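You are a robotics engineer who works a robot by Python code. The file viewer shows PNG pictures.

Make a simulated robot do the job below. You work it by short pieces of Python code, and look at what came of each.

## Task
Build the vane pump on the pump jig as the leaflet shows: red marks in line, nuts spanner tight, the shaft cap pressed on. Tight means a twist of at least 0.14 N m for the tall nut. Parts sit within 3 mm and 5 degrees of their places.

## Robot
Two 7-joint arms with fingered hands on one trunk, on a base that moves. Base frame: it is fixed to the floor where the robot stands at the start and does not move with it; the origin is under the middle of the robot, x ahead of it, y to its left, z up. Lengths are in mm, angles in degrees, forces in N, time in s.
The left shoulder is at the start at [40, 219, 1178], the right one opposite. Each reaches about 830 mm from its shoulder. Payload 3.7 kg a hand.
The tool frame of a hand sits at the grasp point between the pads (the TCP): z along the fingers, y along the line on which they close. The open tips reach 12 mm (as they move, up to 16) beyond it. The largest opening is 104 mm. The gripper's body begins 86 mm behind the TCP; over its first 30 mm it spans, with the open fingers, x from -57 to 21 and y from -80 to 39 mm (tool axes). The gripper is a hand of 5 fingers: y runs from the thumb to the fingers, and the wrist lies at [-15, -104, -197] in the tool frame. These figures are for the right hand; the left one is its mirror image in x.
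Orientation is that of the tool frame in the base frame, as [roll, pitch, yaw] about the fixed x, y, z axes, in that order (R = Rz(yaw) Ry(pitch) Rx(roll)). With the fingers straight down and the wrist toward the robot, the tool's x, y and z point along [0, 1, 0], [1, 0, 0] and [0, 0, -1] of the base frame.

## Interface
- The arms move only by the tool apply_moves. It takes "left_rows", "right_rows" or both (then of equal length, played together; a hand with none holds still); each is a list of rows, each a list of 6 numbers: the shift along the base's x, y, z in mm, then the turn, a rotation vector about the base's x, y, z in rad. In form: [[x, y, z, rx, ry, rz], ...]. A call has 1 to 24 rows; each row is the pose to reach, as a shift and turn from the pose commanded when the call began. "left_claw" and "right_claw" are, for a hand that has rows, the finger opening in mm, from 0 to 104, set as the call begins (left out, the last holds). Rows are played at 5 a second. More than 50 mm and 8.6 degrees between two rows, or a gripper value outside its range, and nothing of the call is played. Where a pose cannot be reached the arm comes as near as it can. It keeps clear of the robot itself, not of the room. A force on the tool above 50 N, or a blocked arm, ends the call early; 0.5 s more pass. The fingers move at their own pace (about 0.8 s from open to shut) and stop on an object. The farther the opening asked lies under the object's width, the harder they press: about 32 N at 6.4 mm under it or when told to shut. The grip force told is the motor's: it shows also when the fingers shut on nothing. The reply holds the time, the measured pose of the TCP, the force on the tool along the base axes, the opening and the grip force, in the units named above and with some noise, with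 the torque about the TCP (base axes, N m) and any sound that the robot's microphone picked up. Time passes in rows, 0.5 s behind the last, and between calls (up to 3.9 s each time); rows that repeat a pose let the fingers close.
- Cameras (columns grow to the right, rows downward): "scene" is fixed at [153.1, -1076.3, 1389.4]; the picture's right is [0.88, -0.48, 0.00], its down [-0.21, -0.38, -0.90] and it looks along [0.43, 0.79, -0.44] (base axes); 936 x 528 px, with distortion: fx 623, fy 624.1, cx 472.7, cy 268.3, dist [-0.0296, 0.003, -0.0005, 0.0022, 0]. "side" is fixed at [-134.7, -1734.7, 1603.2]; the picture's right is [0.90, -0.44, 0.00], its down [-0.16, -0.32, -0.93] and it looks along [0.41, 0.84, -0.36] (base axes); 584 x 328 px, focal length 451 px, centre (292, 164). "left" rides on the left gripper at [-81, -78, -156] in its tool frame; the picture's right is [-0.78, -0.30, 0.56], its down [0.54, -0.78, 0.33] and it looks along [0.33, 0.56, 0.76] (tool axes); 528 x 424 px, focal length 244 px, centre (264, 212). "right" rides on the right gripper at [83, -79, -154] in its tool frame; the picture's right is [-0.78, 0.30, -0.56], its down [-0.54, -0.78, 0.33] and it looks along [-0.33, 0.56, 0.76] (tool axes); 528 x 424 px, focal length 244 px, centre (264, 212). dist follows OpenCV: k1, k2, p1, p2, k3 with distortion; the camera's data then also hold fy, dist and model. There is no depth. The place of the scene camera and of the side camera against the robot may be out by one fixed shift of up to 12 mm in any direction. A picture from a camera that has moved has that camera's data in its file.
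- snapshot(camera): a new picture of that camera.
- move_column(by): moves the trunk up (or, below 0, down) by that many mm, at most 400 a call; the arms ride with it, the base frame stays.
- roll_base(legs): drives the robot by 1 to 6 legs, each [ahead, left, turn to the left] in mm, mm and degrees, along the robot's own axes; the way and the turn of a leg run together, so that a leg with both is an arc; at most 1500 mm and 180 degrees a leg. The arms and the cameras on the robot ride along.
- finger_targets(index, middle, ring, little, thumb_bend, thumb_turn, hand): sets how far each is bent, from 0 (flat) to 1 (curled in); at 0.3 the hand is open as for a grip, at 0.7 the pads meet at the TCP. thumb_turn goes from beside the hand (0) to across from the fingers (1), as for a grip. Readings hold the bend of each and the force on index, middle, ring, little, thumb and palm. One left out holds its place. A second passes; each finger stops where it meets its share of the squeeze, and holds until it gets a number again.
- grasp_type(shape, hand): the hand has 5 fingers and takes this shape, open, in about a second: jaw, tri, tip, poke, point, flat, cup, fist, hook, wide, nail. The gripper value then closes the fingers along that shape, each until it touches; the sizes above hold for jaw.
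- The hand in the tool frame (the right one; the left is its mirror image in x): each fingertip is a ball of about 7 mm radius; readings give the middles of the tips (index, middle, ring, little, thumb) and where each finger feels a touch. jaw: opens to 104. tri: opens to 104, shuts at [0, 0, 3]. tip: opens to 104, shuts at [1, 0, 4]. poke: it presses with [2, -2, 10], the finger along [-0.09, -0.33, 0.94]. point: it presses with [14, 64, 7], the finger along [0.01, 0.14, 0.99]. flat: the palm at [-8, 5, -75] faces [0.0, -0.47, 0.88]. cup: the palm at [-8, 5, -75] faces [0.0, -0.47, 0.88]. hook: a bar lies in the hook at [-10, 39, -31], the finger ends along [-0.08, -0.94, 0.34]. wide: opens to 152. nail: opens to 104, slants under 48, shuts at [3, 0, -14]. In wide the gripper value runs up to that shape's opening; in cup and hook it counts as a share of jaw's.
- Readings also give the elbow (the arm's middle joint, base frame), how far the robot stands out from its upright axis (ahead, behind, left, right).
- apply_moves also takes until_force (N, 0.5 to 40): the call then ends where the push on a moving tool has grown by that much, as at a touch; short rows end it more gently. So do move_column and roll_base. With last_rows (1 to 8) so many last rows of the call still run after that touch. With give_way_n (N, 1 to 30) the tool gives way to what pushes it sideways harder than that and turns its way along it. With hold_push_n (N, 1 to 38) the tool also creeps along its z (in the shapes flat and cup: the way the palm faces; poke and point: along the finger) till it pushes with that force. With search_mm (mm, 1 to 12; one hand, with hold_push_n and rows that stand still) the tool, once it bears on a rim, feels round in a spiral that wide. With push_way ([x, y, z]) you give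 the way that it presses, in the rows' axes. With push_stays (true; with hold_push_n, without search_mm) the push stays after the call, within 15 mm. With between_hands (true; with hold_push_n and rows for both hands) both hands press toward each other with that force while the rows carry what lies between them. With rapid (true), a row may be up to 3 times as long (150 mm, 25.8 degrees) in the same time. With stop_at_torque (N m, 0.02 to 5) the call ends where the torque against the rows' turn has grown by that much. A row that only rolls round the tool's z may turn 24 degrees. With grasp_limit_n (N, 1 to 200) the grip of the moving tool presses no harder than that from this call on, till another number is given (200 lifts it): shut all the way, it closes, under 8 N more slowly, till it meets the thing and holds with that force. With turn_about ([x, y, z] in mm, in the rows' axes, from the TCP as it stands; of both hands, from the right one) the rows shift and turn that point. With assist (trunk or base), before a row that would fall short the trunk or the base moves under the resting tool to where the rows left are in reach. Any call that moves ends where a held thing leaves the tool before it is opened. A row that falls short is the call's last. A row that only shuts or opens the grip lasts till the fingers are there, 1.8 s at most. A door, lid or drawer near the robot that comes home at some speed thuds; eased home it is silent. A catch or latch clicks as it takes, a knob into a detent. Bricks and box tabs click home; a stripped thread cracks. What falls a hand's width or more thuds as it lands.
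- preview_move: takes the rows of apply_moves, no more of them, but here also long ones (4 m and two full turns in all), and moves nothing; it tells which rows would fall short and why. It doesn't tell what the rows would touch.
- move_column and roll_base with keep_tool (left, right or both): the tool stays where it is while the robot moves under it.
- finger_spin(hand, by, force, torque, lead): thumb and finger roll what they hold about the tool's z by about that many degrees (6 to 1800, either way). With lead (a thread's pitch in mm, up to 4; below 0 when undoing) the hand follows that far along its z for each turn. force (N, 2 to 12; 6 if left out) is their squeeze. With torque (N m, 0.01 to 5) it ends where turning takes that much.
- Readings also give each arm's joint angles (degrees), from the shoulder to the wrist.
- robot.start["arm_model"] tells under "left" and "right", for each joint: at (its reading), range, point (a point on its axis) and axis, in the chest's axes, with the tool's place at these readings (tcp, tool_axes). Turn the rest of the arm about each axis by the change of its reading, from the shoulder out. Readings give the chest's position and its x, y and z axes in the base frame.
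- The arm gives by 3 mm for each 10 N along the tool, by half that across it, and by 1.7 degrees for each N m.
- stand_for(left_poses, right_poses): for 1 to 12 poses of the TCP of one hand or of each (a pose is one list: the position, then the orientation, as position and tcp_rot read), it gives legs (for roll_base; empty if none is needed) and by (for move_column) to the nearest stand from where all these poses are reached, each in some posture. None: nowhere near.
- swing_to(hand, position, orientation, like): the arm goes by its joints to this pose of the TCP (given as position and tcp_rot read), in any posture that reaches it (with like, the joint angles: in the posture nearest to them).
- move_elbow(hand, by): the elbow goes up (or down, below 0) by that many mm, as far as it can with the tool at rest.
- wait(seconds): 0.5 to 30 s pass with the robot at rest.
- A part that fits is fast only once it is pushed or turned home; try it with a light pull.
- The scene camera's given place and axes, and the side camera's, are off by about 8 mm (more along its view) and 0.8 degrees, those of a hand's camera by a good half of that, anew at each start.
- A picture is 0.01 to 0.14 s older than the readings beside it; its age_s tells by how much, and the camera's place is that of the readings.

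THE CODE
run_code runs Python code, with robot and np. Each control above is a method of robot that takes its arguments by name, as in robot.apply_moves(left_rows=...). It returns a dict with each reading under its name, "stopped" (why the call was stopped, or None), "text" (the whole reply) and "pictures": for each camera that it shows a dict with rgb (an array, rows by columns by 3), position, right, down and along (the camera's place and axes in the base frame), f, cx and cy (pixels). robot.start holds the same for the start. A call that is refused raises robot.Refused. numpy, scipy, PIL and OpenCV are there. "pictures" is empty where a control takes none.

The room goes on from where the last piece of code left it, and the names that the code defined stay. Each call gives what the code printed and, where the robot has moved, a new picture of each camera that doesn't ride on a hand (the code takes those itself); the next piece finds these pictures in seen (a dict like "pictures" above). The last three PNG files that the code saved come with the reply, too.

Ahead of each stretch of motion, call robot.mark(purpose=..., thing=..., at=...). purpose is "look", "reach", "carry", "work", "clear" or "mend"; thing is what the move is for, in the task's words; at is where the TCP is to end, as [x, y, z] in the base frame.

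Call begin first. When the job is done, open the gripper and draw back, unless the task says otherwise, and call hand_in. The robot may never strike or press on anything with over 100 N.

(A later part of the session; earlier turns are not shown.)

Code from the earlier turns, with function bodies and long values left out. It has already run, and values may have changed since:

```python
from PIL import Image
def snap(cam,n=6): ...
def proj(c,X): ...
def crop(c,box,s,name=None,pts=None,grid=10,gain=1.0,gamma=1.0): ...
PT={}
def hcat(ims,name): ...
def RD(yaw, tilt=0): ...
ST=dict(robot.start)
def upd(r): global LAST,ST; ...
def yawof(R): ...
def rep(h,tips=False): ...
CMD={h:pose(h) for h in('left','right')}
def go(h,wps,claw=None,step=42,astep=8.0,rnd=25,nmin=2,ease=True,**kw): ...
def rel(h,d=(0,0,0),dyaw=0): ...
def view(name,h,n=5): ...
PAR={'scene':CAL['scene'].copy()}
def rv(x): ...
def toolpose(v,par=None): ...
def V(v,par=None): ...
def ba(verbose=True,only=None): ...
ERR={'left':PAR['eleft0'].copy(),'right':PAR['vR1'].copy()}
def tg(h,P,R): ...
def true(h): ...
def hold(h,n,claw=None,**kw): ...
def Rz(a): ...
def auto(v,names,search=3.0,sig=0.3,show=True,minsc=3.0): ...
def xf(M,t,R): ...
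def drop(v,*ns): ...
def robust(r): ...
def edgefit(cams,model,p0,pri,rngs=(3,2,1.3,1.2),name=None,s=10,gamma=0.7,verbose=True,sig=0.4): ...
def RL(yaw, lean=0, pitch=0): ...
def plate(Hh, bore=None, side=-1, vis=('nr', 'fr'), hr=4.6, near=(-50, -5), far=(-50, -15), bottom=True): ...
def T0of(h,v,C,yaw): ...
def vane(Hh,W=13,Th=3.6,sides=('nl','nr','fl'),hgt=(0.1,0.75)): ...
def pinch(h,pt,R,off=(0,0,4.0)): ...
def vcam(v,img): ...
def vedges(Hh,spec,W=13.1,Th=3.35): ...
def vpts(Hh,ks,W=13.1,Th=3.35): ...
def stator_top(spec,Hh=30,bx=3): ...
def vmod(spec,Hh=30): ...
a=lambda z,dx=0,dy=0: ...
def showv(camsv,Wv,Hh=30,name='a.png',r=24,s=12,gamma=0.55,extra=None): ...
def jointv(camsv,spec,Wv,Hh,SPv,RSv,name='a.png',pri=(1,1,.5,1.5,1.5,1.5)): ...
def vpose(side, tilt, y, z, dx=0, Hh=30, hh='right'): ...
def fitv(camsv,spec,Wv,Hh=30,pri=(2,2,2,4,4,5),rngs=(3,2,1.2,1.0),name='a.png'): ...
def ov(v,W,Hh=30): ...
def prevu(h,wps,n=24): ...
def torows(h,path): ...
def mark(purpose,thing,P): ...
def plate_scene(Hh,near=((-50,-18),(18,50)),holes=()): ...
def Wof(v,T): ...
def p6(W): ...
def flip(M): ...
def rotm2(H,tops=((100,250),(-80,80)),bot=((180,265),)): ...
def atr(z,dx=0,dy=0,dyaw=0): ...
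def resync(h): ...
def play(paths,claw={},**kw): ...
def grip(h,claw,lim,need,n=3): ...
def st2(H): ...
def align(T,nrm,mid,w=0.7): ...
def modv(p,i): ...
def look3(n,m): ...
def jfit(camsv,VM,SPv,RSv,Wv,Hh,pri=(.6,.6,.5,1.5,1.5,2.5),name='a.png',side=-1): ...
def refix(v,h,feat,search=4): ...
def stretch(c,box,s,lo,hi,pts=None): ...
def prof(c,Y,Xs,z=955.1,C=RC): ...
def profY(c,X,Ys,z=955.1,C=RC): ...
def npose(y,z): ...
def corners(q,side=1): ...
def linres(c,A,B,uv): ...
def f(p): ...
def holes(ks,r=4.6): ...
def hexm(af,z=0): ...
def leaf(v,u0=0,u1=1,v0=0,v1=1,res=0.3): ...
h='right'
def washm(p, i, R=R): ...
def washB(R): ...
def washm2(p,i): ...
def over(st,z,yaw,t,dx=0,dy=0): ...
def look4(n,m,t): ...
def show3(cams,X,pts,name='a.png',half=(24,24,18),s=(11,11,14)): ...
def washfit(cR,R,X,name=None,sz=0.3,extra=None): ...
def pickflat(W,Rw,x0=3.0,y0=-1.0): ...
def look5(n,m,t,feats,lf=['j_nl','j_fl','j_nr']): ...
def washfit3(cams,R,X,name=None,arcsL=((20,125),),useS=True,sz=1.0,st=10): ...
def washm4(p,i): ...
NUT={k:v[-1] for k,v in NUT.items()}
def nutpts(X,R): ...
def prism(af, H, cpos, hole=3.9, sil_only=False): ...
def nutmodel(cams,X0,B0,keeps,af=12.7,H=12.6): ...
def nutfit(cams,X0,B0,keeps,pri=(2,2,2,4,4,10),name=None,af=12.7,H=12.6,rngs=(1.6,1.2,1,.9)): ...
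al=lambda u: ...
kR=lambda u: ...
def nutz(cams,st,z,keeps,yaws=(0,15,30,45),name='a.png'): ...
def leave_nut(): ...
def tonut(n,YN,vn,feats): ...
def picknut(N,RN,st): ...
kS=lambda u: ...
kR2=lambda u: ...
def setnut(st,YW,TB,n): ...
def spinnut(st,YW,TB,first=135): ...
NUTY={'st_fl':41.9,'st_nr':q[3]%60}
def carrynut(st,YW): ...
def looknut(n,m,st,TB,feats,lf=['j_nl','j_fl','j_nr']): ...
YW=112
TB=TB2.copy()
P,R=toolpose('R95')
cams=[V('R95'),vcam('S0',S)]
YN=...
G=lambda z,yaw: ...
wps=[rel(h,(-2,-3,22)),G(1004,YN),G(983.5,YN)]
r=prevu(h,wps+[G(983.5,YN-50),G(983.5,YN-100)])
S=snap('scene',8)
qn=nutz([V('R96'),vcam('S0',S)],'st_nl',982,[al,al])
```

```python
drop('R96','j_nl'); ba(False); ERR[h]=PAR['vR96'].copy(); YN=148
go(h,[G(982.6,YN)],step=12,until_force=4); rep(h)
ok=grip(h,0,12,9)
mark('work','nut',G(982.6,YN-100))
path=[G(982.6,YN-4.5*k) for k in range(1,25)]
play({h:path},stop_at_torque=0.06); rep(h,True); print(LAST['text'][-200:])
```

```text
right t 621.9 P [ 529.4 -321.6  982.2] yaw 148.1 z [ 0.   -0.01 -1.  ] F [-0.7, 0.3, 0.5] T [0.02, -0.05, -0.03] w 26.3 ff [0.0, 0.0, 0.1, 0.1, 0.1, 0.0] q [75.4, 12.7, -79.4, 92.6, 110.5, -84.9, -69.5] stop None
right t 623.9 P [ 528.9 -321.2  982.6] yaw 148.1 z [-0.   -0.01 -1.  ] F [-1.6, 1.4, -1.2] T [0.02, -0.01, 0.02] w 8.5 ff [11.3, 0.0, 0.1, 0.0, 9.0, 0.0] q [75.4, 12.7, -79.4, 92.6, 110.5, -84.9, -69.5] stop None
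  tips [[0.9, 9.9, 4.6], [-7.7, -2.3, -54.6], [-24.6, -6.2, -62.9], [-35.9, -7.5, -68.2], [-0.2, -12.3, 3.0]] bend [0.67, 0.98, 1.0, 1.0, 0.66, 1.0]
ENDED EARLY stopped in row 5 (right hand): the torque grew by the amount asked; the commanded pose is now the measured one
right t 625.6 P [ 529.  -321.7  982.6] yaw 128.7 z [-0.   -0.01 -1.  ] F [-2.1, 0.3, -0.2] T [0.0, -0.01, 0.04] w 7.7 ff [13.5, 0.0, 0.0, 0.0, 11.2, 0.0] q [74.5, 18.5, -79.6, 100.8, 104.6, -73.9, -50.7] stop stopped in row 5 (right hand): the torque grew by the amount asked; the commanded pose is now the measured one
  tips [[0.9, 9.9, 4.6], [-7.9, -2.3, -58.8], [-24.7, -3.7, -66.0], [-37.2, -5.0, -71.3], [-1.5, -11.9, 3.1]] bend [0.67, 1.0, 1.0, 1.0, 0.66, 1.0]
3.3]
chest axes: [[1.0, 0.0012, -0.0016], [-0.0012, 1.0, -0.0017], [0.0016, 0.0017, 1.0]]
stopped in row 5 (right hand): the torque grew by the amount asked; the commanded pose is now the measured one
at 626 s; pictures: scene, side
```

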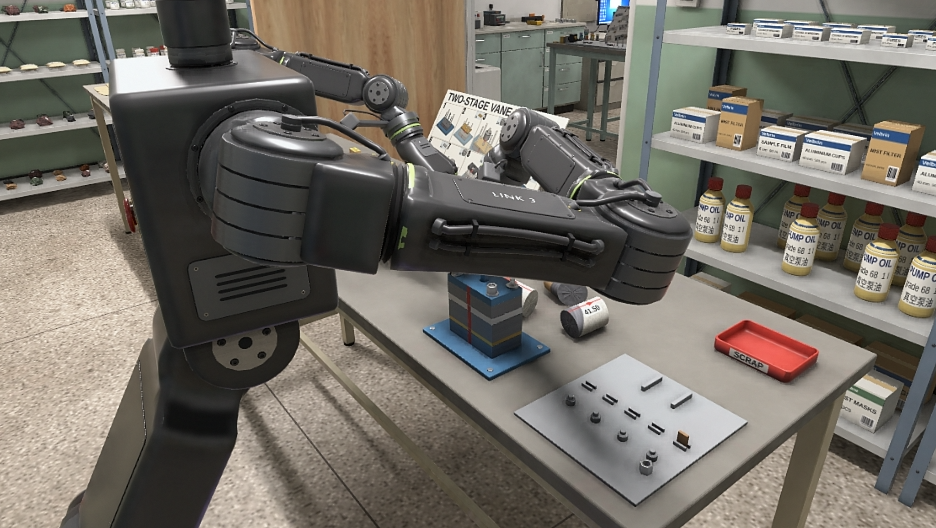

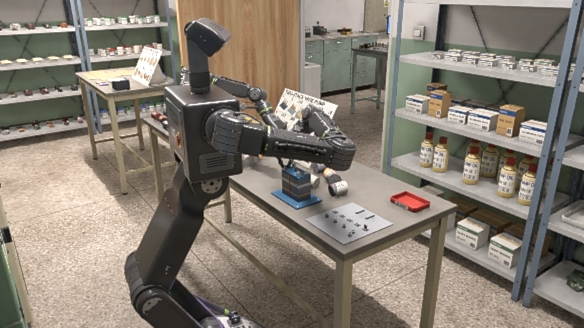

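```python
resync(h); print(ST['right_elbow'])
leave_nut()
def tonut(n,YN,vn,feats):
    N=NUT[n]; RN=RD(YN); ERR[h][:3]=0.5*ERR[h][:3]+0.5*np.array([-1,-0.5,-1])
    mark('reach','nut',pinch(h,(N[0],N[1],877.5),RN,(0.6,0,0)))
    y0=yawof(CMD[h][1]); P0=CMD[h][0]
    wps=[tg(h,(0.55*P0[0]+0.45*N[0],-480,1018),y0+0.55*(YN-y0)),pinch(h,(N[0],N[1]+8,945),RN,(0.6,0,0)),pinch(h,(N[0],N[1],900),RN,(0.6,0,0))]
    r=prevu(h,wps); assert 'every row is in reach' in r['text']
    go(h,wps,step=40); rep(h,True)
    view(vn,'right',8); auto(vn,feats,4,minsc=4.5); ba(False); print(PAR['v'+vn]); ERR[h]=PAR['v'+vn].copy()
    return N,RN
N,RN=tonut('nut4',NUT['nut4'][3]+60,'R97',['nut4','j_nr','j_nl'])
c=V('R97'); view('L96','left',10); PAR['vL96']=PAR['vL94'].copy()
pts=np.vstack([xf(hexm(12.7),N[:3],Rz(N[3]))[:,:3],[PT[k] for k in ['p1','p2','p4','mat_nr']]])
hcat([crop(c,(130,170,330,370),4,grid=20,gamma=0.8,pts=proj(c,pts)),crop(V('L96'),(245,25,335,135),7,grid=20,gamma=0.8)],'a.png')
```

```text
[535.4, -680.2, 1146.4]
right t 626.9 P [ 529.4 -322.   982.5] yaw 128.7 z [-0.   -0.01 -1.  ] F [-0.1, -0.2, -0.1] T [0.01, -0.01, 0.01] w 25.8 ff [0.0, 0.0, 0.0, 0.0, 0.1, 0.1] q [74.6, 18.6, -79.6, 100.9, 104.5, -73.8, -50.6] stop None
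12 rows: every row is in reach
right fingertips at the last pose, as now bent (base frame): [[575.0, -675.0, 896.0], [584.0, -698.0, 948.0], [601.0, -701.0, 956.0], [613.0, -702.0, 962.0], [578.0, -715.0, 897.0]]
right t 631.4 P [ 577.1 -697.6  901.9] yaw 92.5 z [ 0.   -0.01 -1.  ] F [-0.6, 0.1, 0.4] T [0.02, 0.03, -0.02] w 27.3 ff [0.0, 0.1, 0.0, 0.0, 0.1, 0.1] q [57.4, 74.9, -73.3, 98.8, 116.8, -66.3, -81.0] stop None
  tips [[0.4, 20.4, 4.0], [-8.4, -4.8, -48.1], [-25.1, -6.5, -55.7], [-37.5, -8.9, -62.2], [-0.5, -20.0, 3.5]] bend [0.6, 0.93, 0.95, 0.96, 0.59, 1.0]
[-2.07 -1.27  0.74  0.51 -0.77 -1.51]
at 631 s; pictures: scene, side, f.png, a.png
```

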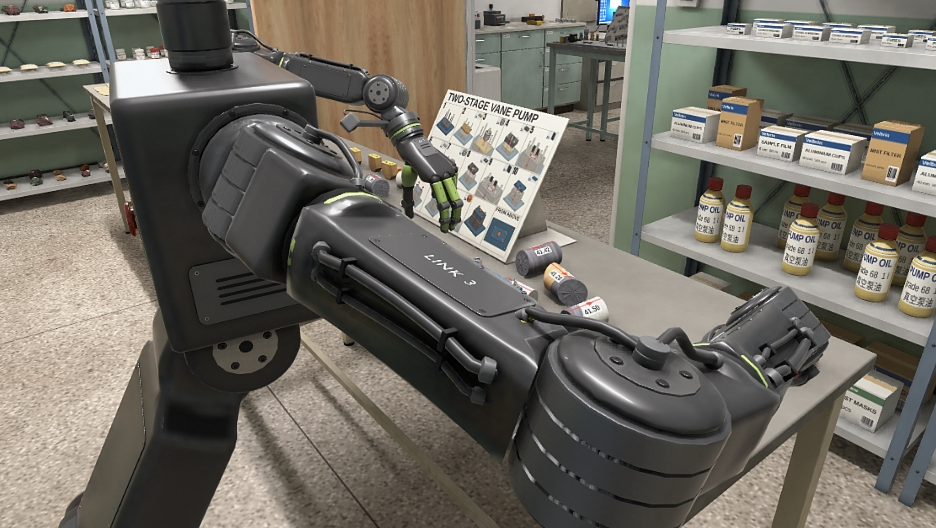

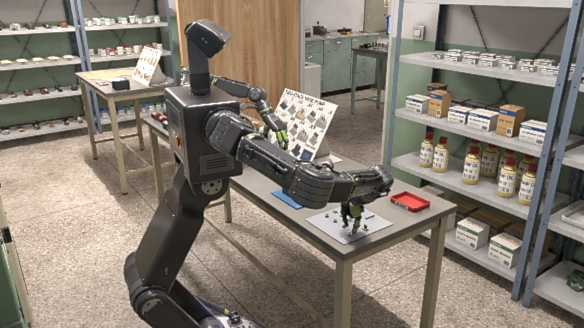

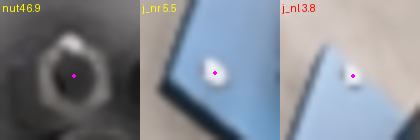

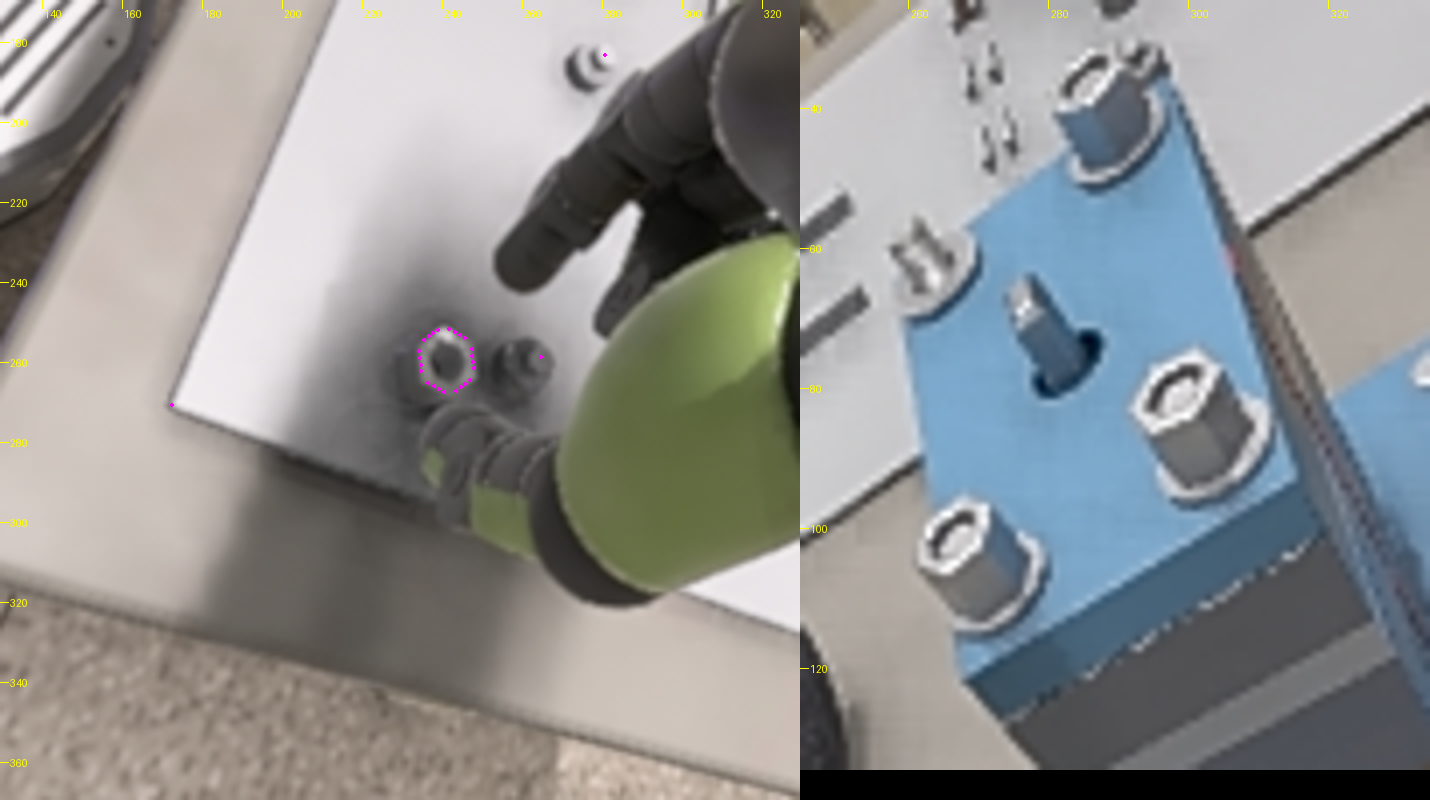

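```python
print(ST['right_elbow']); assert ST['right_elbow'][2]>1020
picknut(N,RN,'st_fr'); YW=108
TB=carrynut('st_fr',YW); print(ST['right_elbow'])
TB2=looknut(98,97,'st_fr',TB,['j_nl','j_nr','j_fr'])
```

```text
[325.4, -896.8, 1171.9]
right t 632.8 P [ 577. -693.  876.] yaw 92.5 z [ 0. -0. -1.] F [-0.4, -0.4, 0.4] T [-0.02, -0.02, -0.02] w 27.3 ff [0.0, 0.1, 0.0, 0.0, 0.0, 0.1] q [55.0, 73.1, -74.0, 97.0, 116.0, -63.9, -82.7] stop None
right t 634.5 P [ 576.6 -693.5  875.8] yaw 92.5 z [ 0.   -0.01 -1.  ] F [-0.4, -0.3, 0.6] T [0.0, 0.0, -0.01] w 10.6 ff [7.3, 0.0, 0.0, 0.1, 6.6, 0.0] q [54.9, 73.2, -74.0, 97.0, 116.0, -63.9, -82.8] stop None
  tips [[0.5, 10.5, 4.6], [-7.1, -3.7, -52.9], [-24.8, -6.8, -61.0], [-36.1, -6.8, -66.6], [-0.7, -12.6, 1.9]] bend [0.67, 0.97, 0.99, 1.0, 0.65, 1.0]
right t 635.4 P [ 577.2 -693.1  900.2] yaw 92.5 z [ 0.   -0.01 -1.  ] F [-0.6, -1.4, 0.8] T [0.02, 0.01, 0.01] w 10.7 ff [6.9, 0.0, 0.0, 0.0, 7.1, 0.0] q [56.7, 74.6, -72.5, 99.0, 116.3, -66.2, -80.5] stop None
  tips [[0.5, 10.5, 4.6], [-8.2, -2.9, -59.9], [-25.4, -5.6, -65.5], [-36.3, -4.6, -70.1], [-0.1, -12.9, 3.2]] bend [0.68, 1.0, 1.0, 1.0, 0.65, 1.0]
10 rows: every row is in reach
right fingertips at the last pose, as now bent (base frame): [[576.0, -385.0, 995.0], [588.0, -395.0, 1058.0], [605.0, -392.0, 1064.0], [616.0, -388.0, 1069.0], [584.0, -407.0, 996.0]]
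right t 638.8 P [ 579.4 -394.4  997.8] yaw 108.0 z [ 0.  0. -1.] F [-0.5, 0.8, -0.2] T [-0.02, 0.02, 0.01] w 10.7 ff [6.8, 0.0, 0.0, 0.0, 7.0, 0.1] q [75.1, 34.0, -76.0, 105.9, 102.8, -69.4, -40.9] stop None
  tips [[0.5, 10.5, 4.6], [-8.2, -2.9, -59.9], [-25.4, -5.2, -66.1], [-36.9, -5.2, -70.8], [-0.1, -12.9, 3.2]] bend [0.68, 1.0, 1.0, 1.0, 0.65, 1.0]
[502.6, -756.7, 1158.1]
[-2.2  -0.45 -0.82  0.61 -0.92 -1.52] [-1.23  0.89  1.73 -0.11  0.18  0.11]
[ 578.96 -396.26  986.81] [ 579.45 -397.22  980.76]
edgefit [ 577.57 -397.95 1001.18   -4.96   -1.51   -5.15] 
   sd [0.18 0.33 0.41 1.5  0.91 2.2 ] rms px 0.27
bottom [ 577.76 -398.69  989.22] in tool [ 2.58 -3.13  9.78]
at 639 s; pictures: scene, side, f.png, b.png, a.png
```

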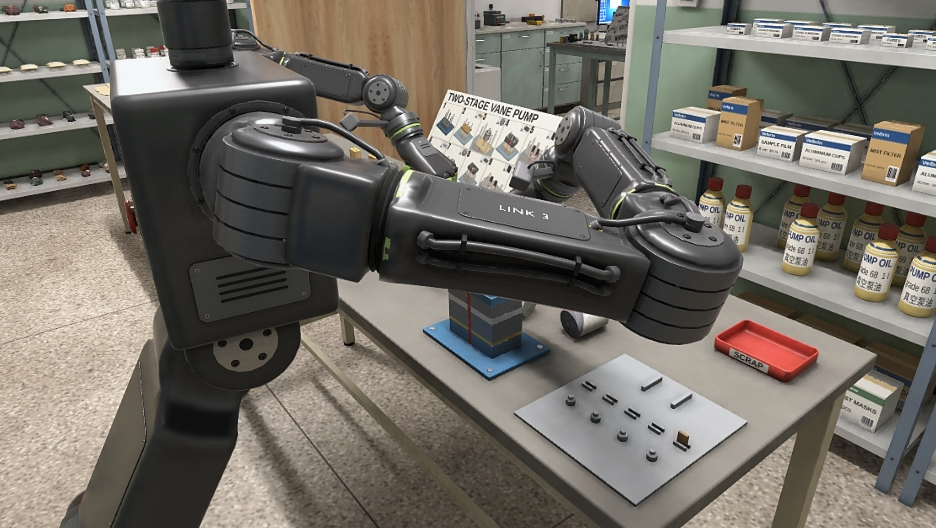

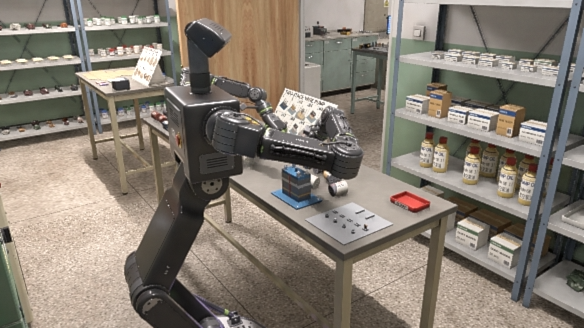

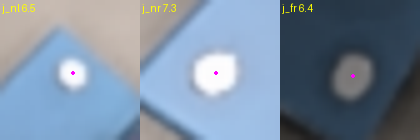

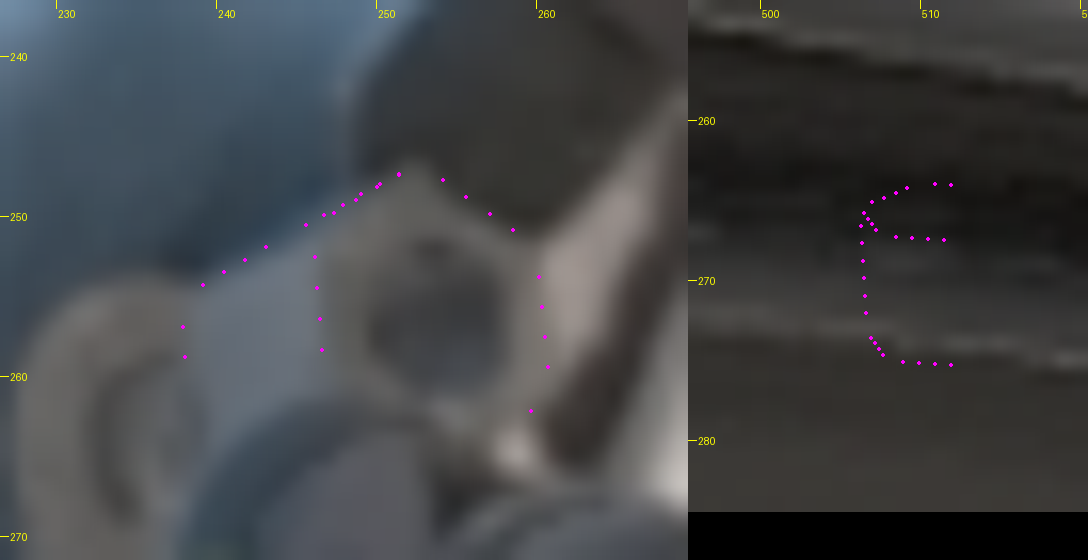

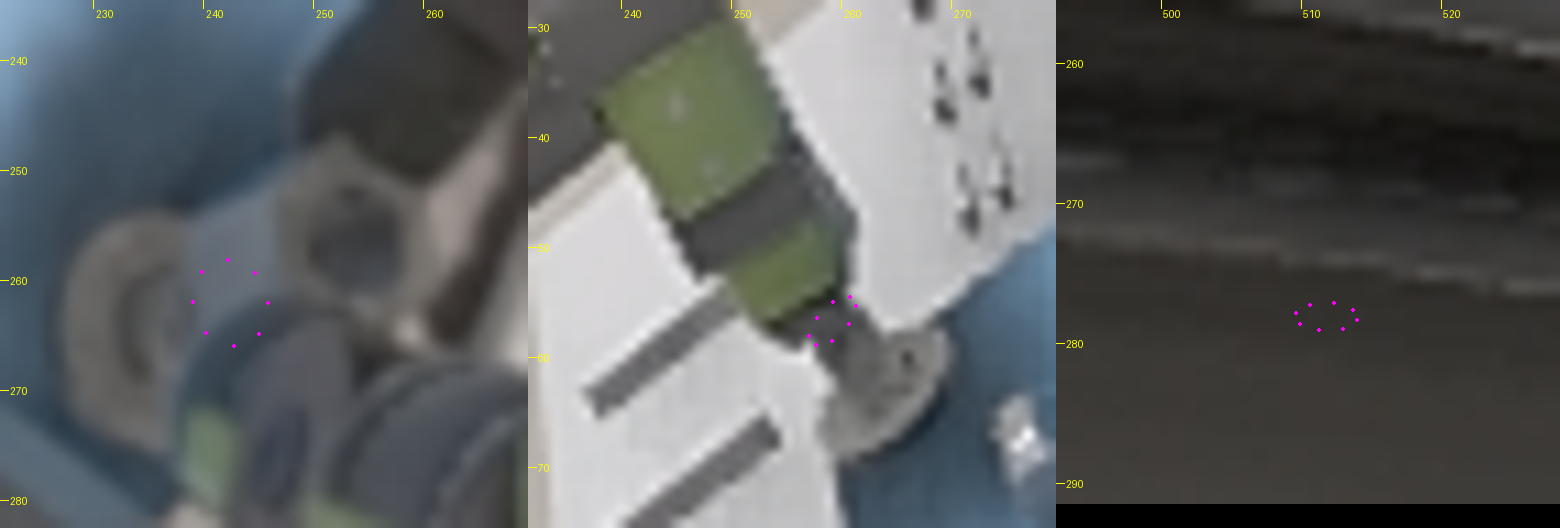

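```python
P,R=toolpose('R98'); B0=washB(R)@Rz(30); cR=V('R98')
X0=P+R@np.array([2.0,-1.9,-1.2])
q=nutfit([cR],X0,B0,[kR2],pri=(2,2,.2,2.,2.,10),name='a.png',H=12,rngs=(1.3,1.1,1,.9)); b=q[:3]+rv(q[3:6])@np.array([0,0,-12.]); TB=R.T@(0.7*b+0.3*(q[:3]-[0,0,12])-P); print(TB)
zb=setnut('st_fr',YW,TB,99)
```

```text
edgefit [ 577.84 -397.44 1000.19   -3.75   -1.18   -5.31] 
   sd [0.14 0.21 0.2  1.4  0.9  2.24] rms px 0.28
[ 2.16 -2.54 10.79]
ENDED EARLY stopped in row 6 (right hand): the force on the tool changed by as much as was asked; the commanded pose now lies on the row's line, as far along as the tool got
right t 640.5 P [ 580.1 -391.5  992.2] yaw 108.0 z [ 0.  0. -1.] F [0.4, -0.3, -0.4] T [-0.01, 0.01, 0.02] w 10.5 ff [7.1, 0.0, 0.1, 0.0, 7.0, 0.0] q [74.4, 33.6, -76.3, 105.3, 102.2, -69.1, -41.4] stop stopped in row 6 (right hand): the force on the tool changed by as much as was asked; the commanded pose now lies on the row's line, as far along as the tool got
  tips [[0.5, 10.5, 4.6], [-8.2, -2.9, -59.9], [-25.4, -5.2, -66.1], [-36.9, -5.2, -70.8], [-0.4, -13.2, 2.4]] bend [0.68, 1.0, 1.0, 1.0, 0.65, 1.0]
[ 579.45 -397.22  980.65]
[-2.3   0.72 -0.65  0.69 -1.13 -1.49]
[ 579.4  -396.03  980.81]
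at 640 s; pictures: scene, side, a.png, b.png
```

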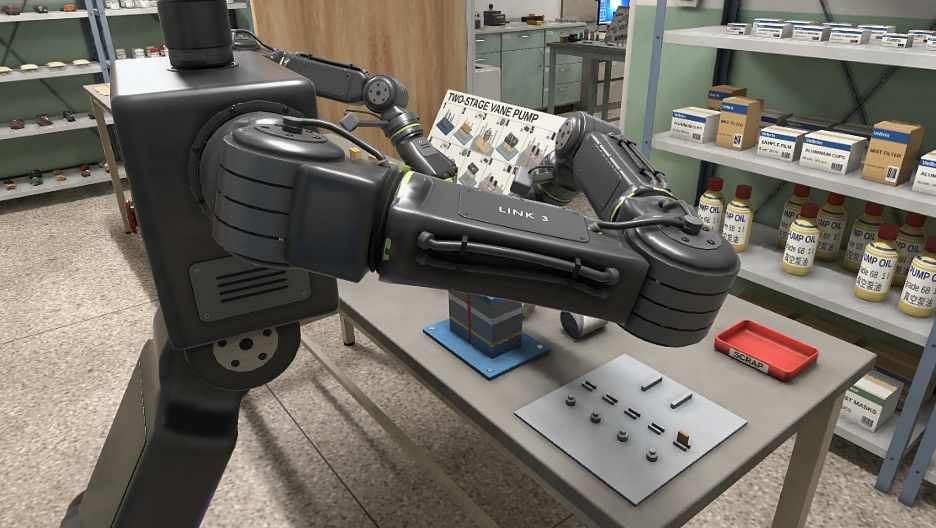

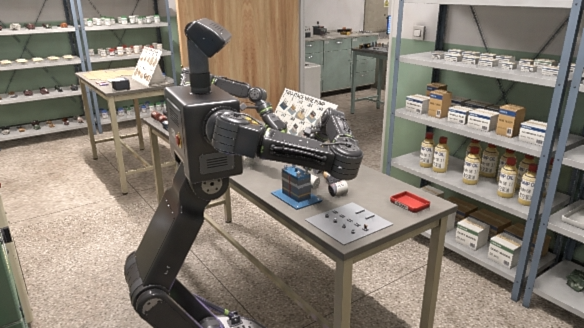

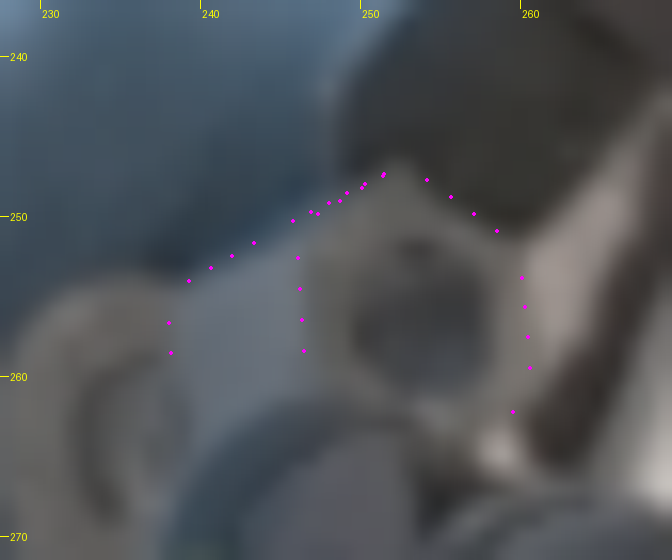

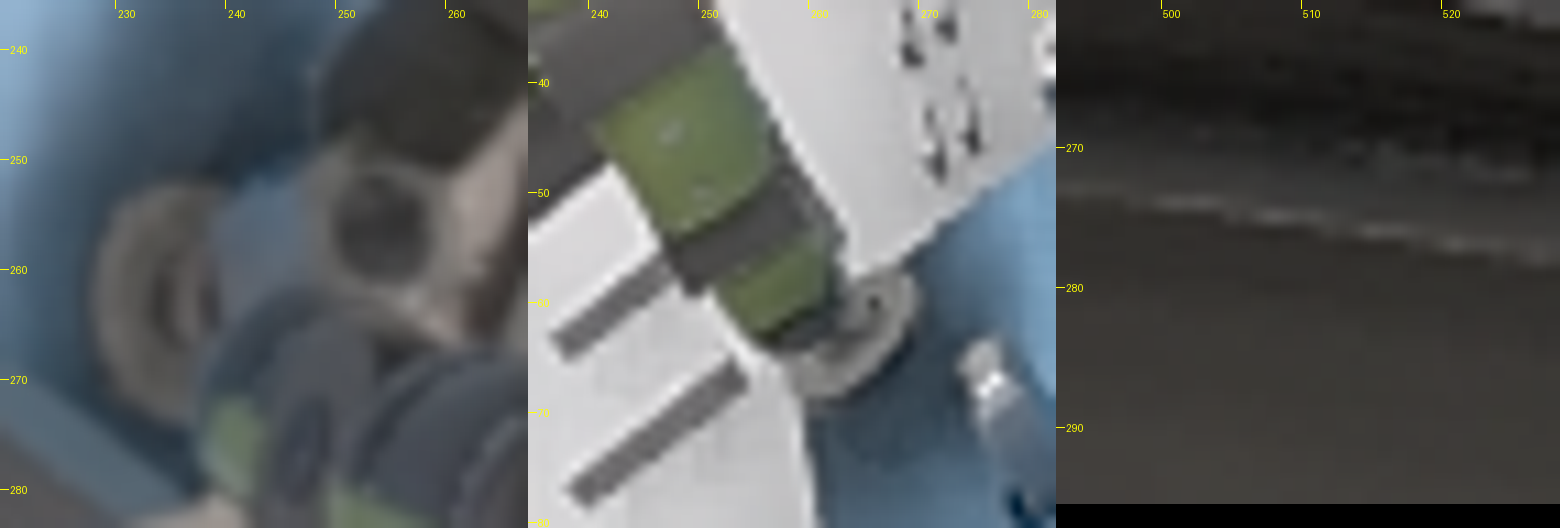

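```python
ERR[h]=PAR['vR99'].copy(); z=(true(h)[0]+true(h)[1]@TB)[2]
path=[over('st_fr',z,YW,TB,0,dy) for dy in (0.6,0.1,-0.3,-0.5,-0.5,-0.4,-0.3,-0.2)]
play({h:path},hold_push_n=1.8,push_way=[0,0,-1]); rep(h,True); print(true(h)[0]+true(h)[1]@TB)
view('R100','right',8); auto('R100',['j_nl','j_nr','j_fr'],3,minsc=5.5,show=False); ba(False); print(PAR['vR100']); P,R=toolpose('R100'); print(P+R@TB)
view('Lx','left',6); PAR['vLx']=PAR['vL97'].copy()
show3([V('R100'),V('Lx')],PT['st_fr'],None,'b.png')
```

```text
right t 642.6 P [ 581.1 -394.7  986.3] yaw 108.0 z [-0.   -0.01 -1.  ] F [0.0, -1.1, -0.1] T [0.01, 0.02, -0.03] w 11.9 ff [6.2, 0.1, 0.1, 0.0, 7.5, 0.0] q [74.0, 33.6, -76.6, 104.9, 102.0, -69.3, -41.8] stop None
  tips [[0.5, 10.5, 4.6], [-8.2, -2.9, -59.9], [-25.4, -5.2, -66.1], [-36.9, -5.2, -70.8], [0.8, -12.9, 2.0]] bend [0.67, 1.0, 1.0, 1.0, 0.64, 1.0]
[ 579.44 -397.71  976.31]
[-1.92 -0.07 -0.88  0.29 -1.04 -1.44]
[ 579.8  -398.58  976.11]
at 643 s; pictures: scene, side, b.png
```

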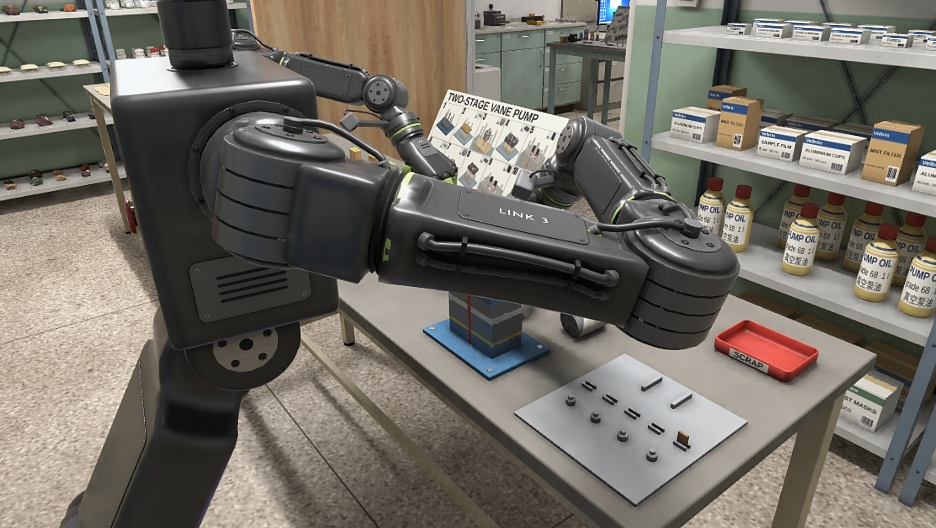

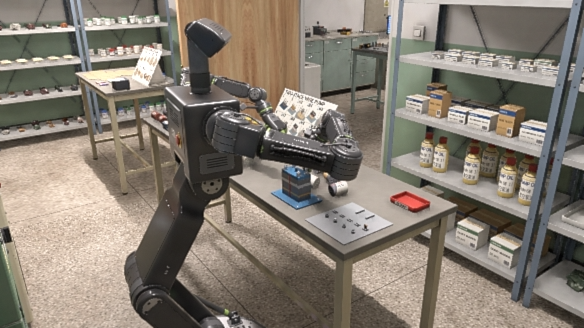

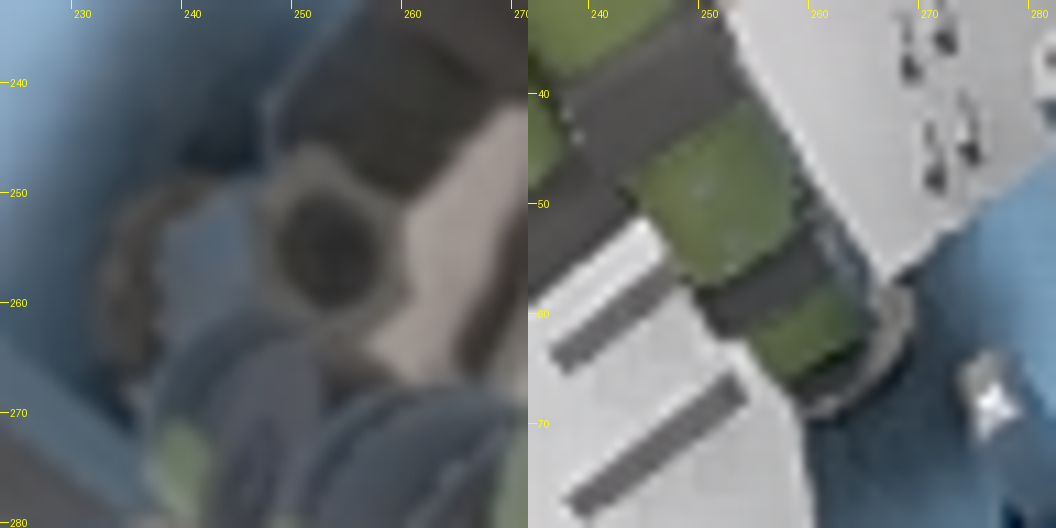

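```python
ERR[h]=PAR['vR100'].copy(); st='st_fr'
mark('work','nut',over(st,970.5,YW,np.array([0.6,0,11.5])))
hold(h,4,hold_push_n=2.5); rep(h); print(true(h)[0]+true(h)[1]@TB)
r=upd(robot.finger_spin(hand='right',by=135,force=6,lead=1.25)); rep(h,True); print(r['fingers rolled'],r['strokes'],r['stopped'])
CMD[h]=(CMD[h][0]-[0,0,1.25*r['fingers rolled']/360],CMD[h][1])
assert not r['stopped']
go(h,[pinch(h,(*PT[st][:2],min(true(h)[0][2],986)),RD(YW),(0.6,0,0))],nmin=1,ease=False); rep(h)
r=upd(robot.finger_spin(hand='right',by=1350,force=7,lead=1.25)); rep(h,True); print(r['fingers rolled'],r['strokes'],r['stopped']); print(r['text'][-200:]); resync(h)
view('R101','right',8); auto('R101',['j_nl','j_nr','j_fr'],3,minsc=5.5,show=False); ba(False); print(PAR['vR101']); P,R=toolpose('R101'); print(P)
view('Lx','left',6); PAR['vLx']=PAR['vL97'].copy()
show3([V('R101'),V('Lx')],PT['st_fr'],None,'b.png')
q=nutz([V('R101')],'st_fr',982.2,[al])
```

```text
right t 643.5 P [ 580.8 -394.4  985.8] yaw 108.0 z [-0.   -0.01 -1.  ] F [0.1, -1.9, 2.9] T [0.03, -0.03, 0.02] w 12.0 ff [6.1, 0.0, 0.0, 0.0, 7.7, 0.0] q [73.9, 33.5, -76.6, 104.8, 101.9, -69.2, -41.9] stop None
[ 579.8  -398.58  975.84]
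right t 652.4 P [ 581.6 -396.   984.3] yaw 108.0 z [-0.   -0.01 -1.  ] F [0.2, 0.2, -0.7] T [0.01, -0.01, -0.02] w 16.6 ff [0.1, 0.1, 0.0, 0.1, 0.1, 0.1] q [73.8, 33.6, -76.7, 104.9, 101.8, -69.1, -41.8] stop None
  tips [[6.5, 12.7, 3.7], [-7.4, -3.2, -52.0], [-24.9, -5.9, -59.7], [-36.1, -6.8, -64.5], [-5.1, -15.2, 2.3]] bend [0.65, 0.96, 0.97, 0.98, 0.63, 1.0]
147.0 4 None
right t 653.1 P [ 579.1 -397.3  986.2] yaw 107.9 z [-0.01  0.01 -1.  ] F [0.2, 0.0, 0.7] T [-0.02, 0.0, 0.0] w 17.6 ff [0.0, 0.0, 0.0, 0.1, 0.0, 0.0] q [73.3, 34.1, -76.3, 105.2, 102.2, -68.9, -42.3] stop None
right t 734.5 P [ 570.7 -400.2  982.3] yaw 98.1 z [-0.02  0.01 -1.  ] F [-2.1, 2.0, -0.2] T [0.0, 0.01, 0.03] w 5.2 ff [0.0, 0.1, 0.1, 0.0, 0.1, 0.0] q [90.4, 38.5, -98.8, 111.5, 107.8, -49.1, -33.6] stop the grip shut on nothing
  tips [[2.4, 7.4, 1.7], [-8.0, -3.4, -50.9], [-24.1, -6.8, -59.8], [-36.3, -8.0, -66.3], [5.4, 5.6, -2.0]] bend [0.71, 0.96, 0.98, 0.99, 0.78, 1.0]
1153.0 26 the grip shut on nothing
465.0]
chest position: [199.2, -375.0, 1222.6]
chest axes: [[1.0, 0.0013, -0.0016], [-0.0013, 1.0, -0.0014], [0.0016, 0.0014, 1.0]]
fingers rolled: 1153.0
strokes: 26
stopped: the grip shut on nothing
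[-2.18 -0.06 -1.4   0.32 -1.03 -1.4 ]
[ 569.57 -400.7   982.56]
[(np.float32(3.56), 0.19, [579.4, -397.0, 982.6, 17.3]), (np.float32(3.56), 0.21, [579.4, -397.0, 982.7, 16.0]), (np.float32(3.38), 0.18, [579.3, -396.9, 983.0, 45.0]), (np.float32(3.36), 0.18, [579.3, -397.0, 983.1, 32.2])]
edgefit [ 579.43 -396.97  982.55   17.14] 
   sd [0.25 0.31 0.59 2.68] rms px 0.19
at 734 s; pictures: scene, side, b.png, a.png
```

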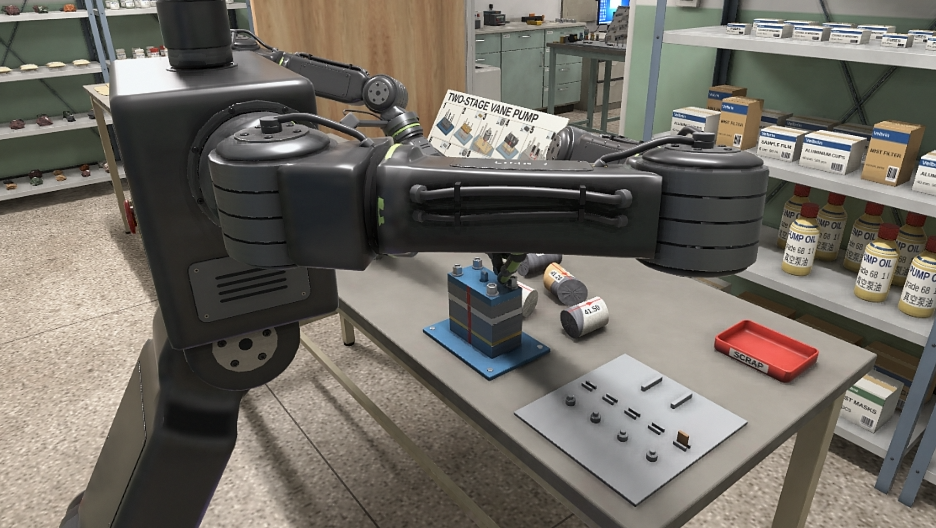

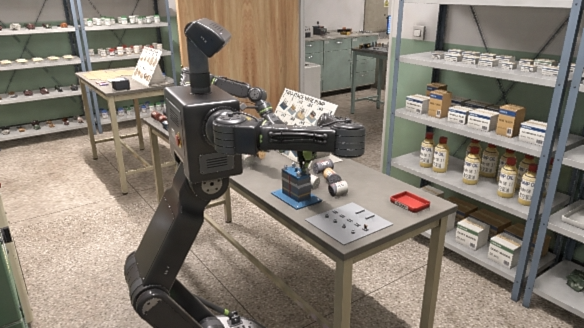

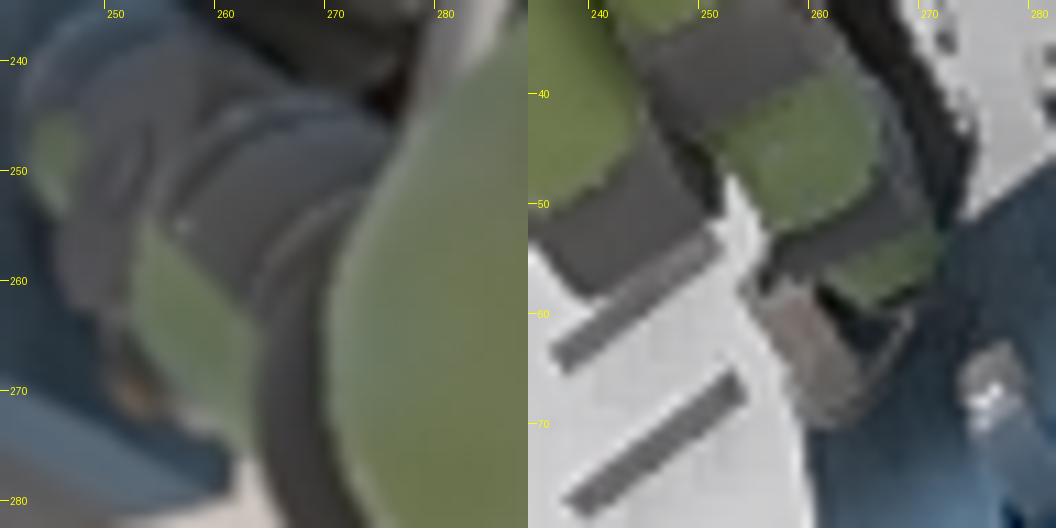

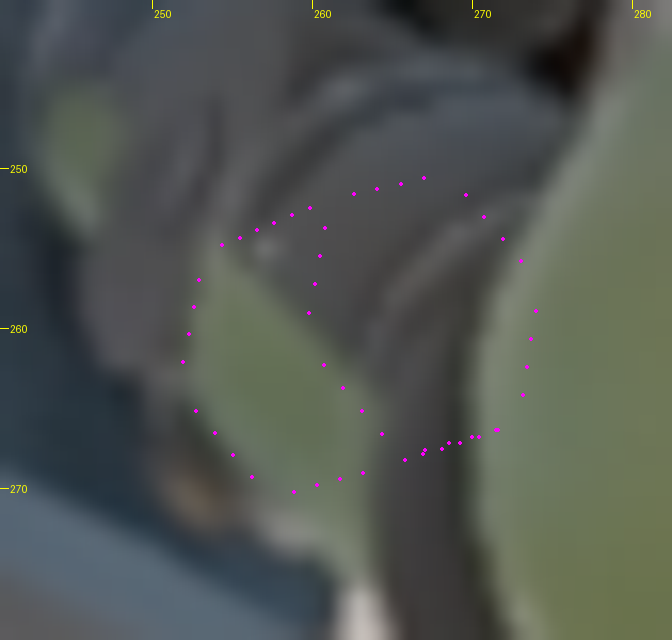

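```python
ERR[h]=PAR['vR101'].copy()
mark('clear','nut',tg(h,(575,-535,1020),100))
go(h,[rel(h,(-2,1.5,8)),rel(h,(-2,1,30))],step=12,ease=False,rnd=0)
go(h,[tg(h,(570,-440,1025),99),tg(h,(575,-535,1020),100)],claw=20,grasp_limit_n=10); rep(h,True)
view('R102','right',10); auto('R102',['j_nl','j_nr','j_fr'],4,minsc=5.5); view('L98','left',10); PAR['vL98']=PAR['vL97'].copy(); auto('L98',['j_nl','j_fl','j_nr'],3,minsc=5.5,show=False); ba(False); print(PAR['vR102'],PAR['vL98']); ERR[h]=PAR['vR102'].copy()
S=snap('scene',12); cams=[V('R102'),V('L98'),vcam('S0',S)]
ims=[]
for st in ['st_fl','st_nl','st_nr','st_fr']:
    q=nutz(cams,st,982,[al,al,al],name='n_%s.png'%st); NUTY[st]=q[3]%60; ims.append(Image.open('n_%s.png'%st).resize((1100,400)))
o=Image.new('RGB',(1100,1600))
for i,im in enumerate(ims): o.paste(im,(0,400*i))
o.save('a.png'); print(NUTY)
```

```text
right t 737.7 P [ 575.7 -534.7 1019.2] yaw 99.7 z [-0. -0. -1.] F [-0.3, -0.3, 0.0] T [-0.01, 0.02, 0.01] w 19.7 ff [0.0, 0.1, 0.1, 0.1, 0.1, 0.0] q [92.1, 59.7, -93.3, 113.0, 119.5, -63.9, -53.7] stop None
  tips [[-0.7, 16.5, 3.1], [-9.6, -3.1, -47.2], [-25.3, -7.6, -55.3], [-36.7, -7.8, -62.7], [-1.6, -16.6, 2.9]] bend [0.62, 0.93, 0.95, 0.96, 0.62, 1.0]
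[-2.12 -0.2  -1.92  0.29 -0.95 -1.62] [-1.43  0.36  1.77 -0.08  0.18  0.12]
[(np.float32(18.11), 0.25, [566.3, -316.3, 982.2, -8.1]), (np.float32(17.9), 0.25, [566.3, -316.2, 982.3, 49.5]), (np.float32(17.23), 0.24, [566.3, -316.2, 981.5, -7.1]), (np.float32(16.81), 0.24, [566.3, -316.2, 981.5, 47.2])]
edgefit [ 566.3  -316.15  982.42   -8.31] 
   sd [0.09 0.14 0.12 2.13] rms px 0.26
[(np.float32(18.69), 0.24, [529.0, -323.0, 981.6, 13.3]), (np.float32(18.52), 0.2, [528.9, -322.8, 981.8, 27.9]), (np.float32(18.45), 0.25, [528.9, -322.8, 981.8, 14.7]), (np.float32(18.29), 0.24, [528.9, -322.6, 982.0, 26.9])]
edgefit [ 528.99 -323.08  981.61   13.94] 
   sd [0.08 0.13 0.11 1.75] rms px 0.25
[(np.float32(17.95), 0.28, [542.1, -402.4, 981.8, 3.1]), (np.float32(17.62), 0.28, [542.1, -402.4, 981.8, 10.2]), (np.float32(17.09), 0.27, [542.1, -402.8, 982.1, 52.7]), (np.float32(17.07), 0.26, [541.9, -402.6, 981.8, 25.7])]
edgefit [ 542.1  -402.22  981.83    3.15] 
   sd [0.08 0.13 0.1  1.99] rms px 0.27
[(np.float32(17.77), 0.27, [579.5, -396.5, 981.8, 25.4]), (np.float32(17.4), 0.21, [579.7, -397.3, 981.3, 26.2]), (np.float32(17.22), 0.23, [579.7, -397.4, 981.3, 18.3]), (np.float32(17.2), 0.23, [579.7, -397.4, 981.3, 19.4])]
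edgefit [ 579.42 -396.24  981.97   25.02] 
   sd [0.09 0.14 0.11 1.92] rms px 0.28
{'st_fl': np.float64(51.6924845849329), 'st_nr': np.float64(3.1525025133692393), 'st_nl': np.float64(13.941992780146755), 'st_fr': np.float64(25.02241162367657)}
at 738 s; pictures: scene, side, n_st_nr.png, n_st_fr.png, a.png
```

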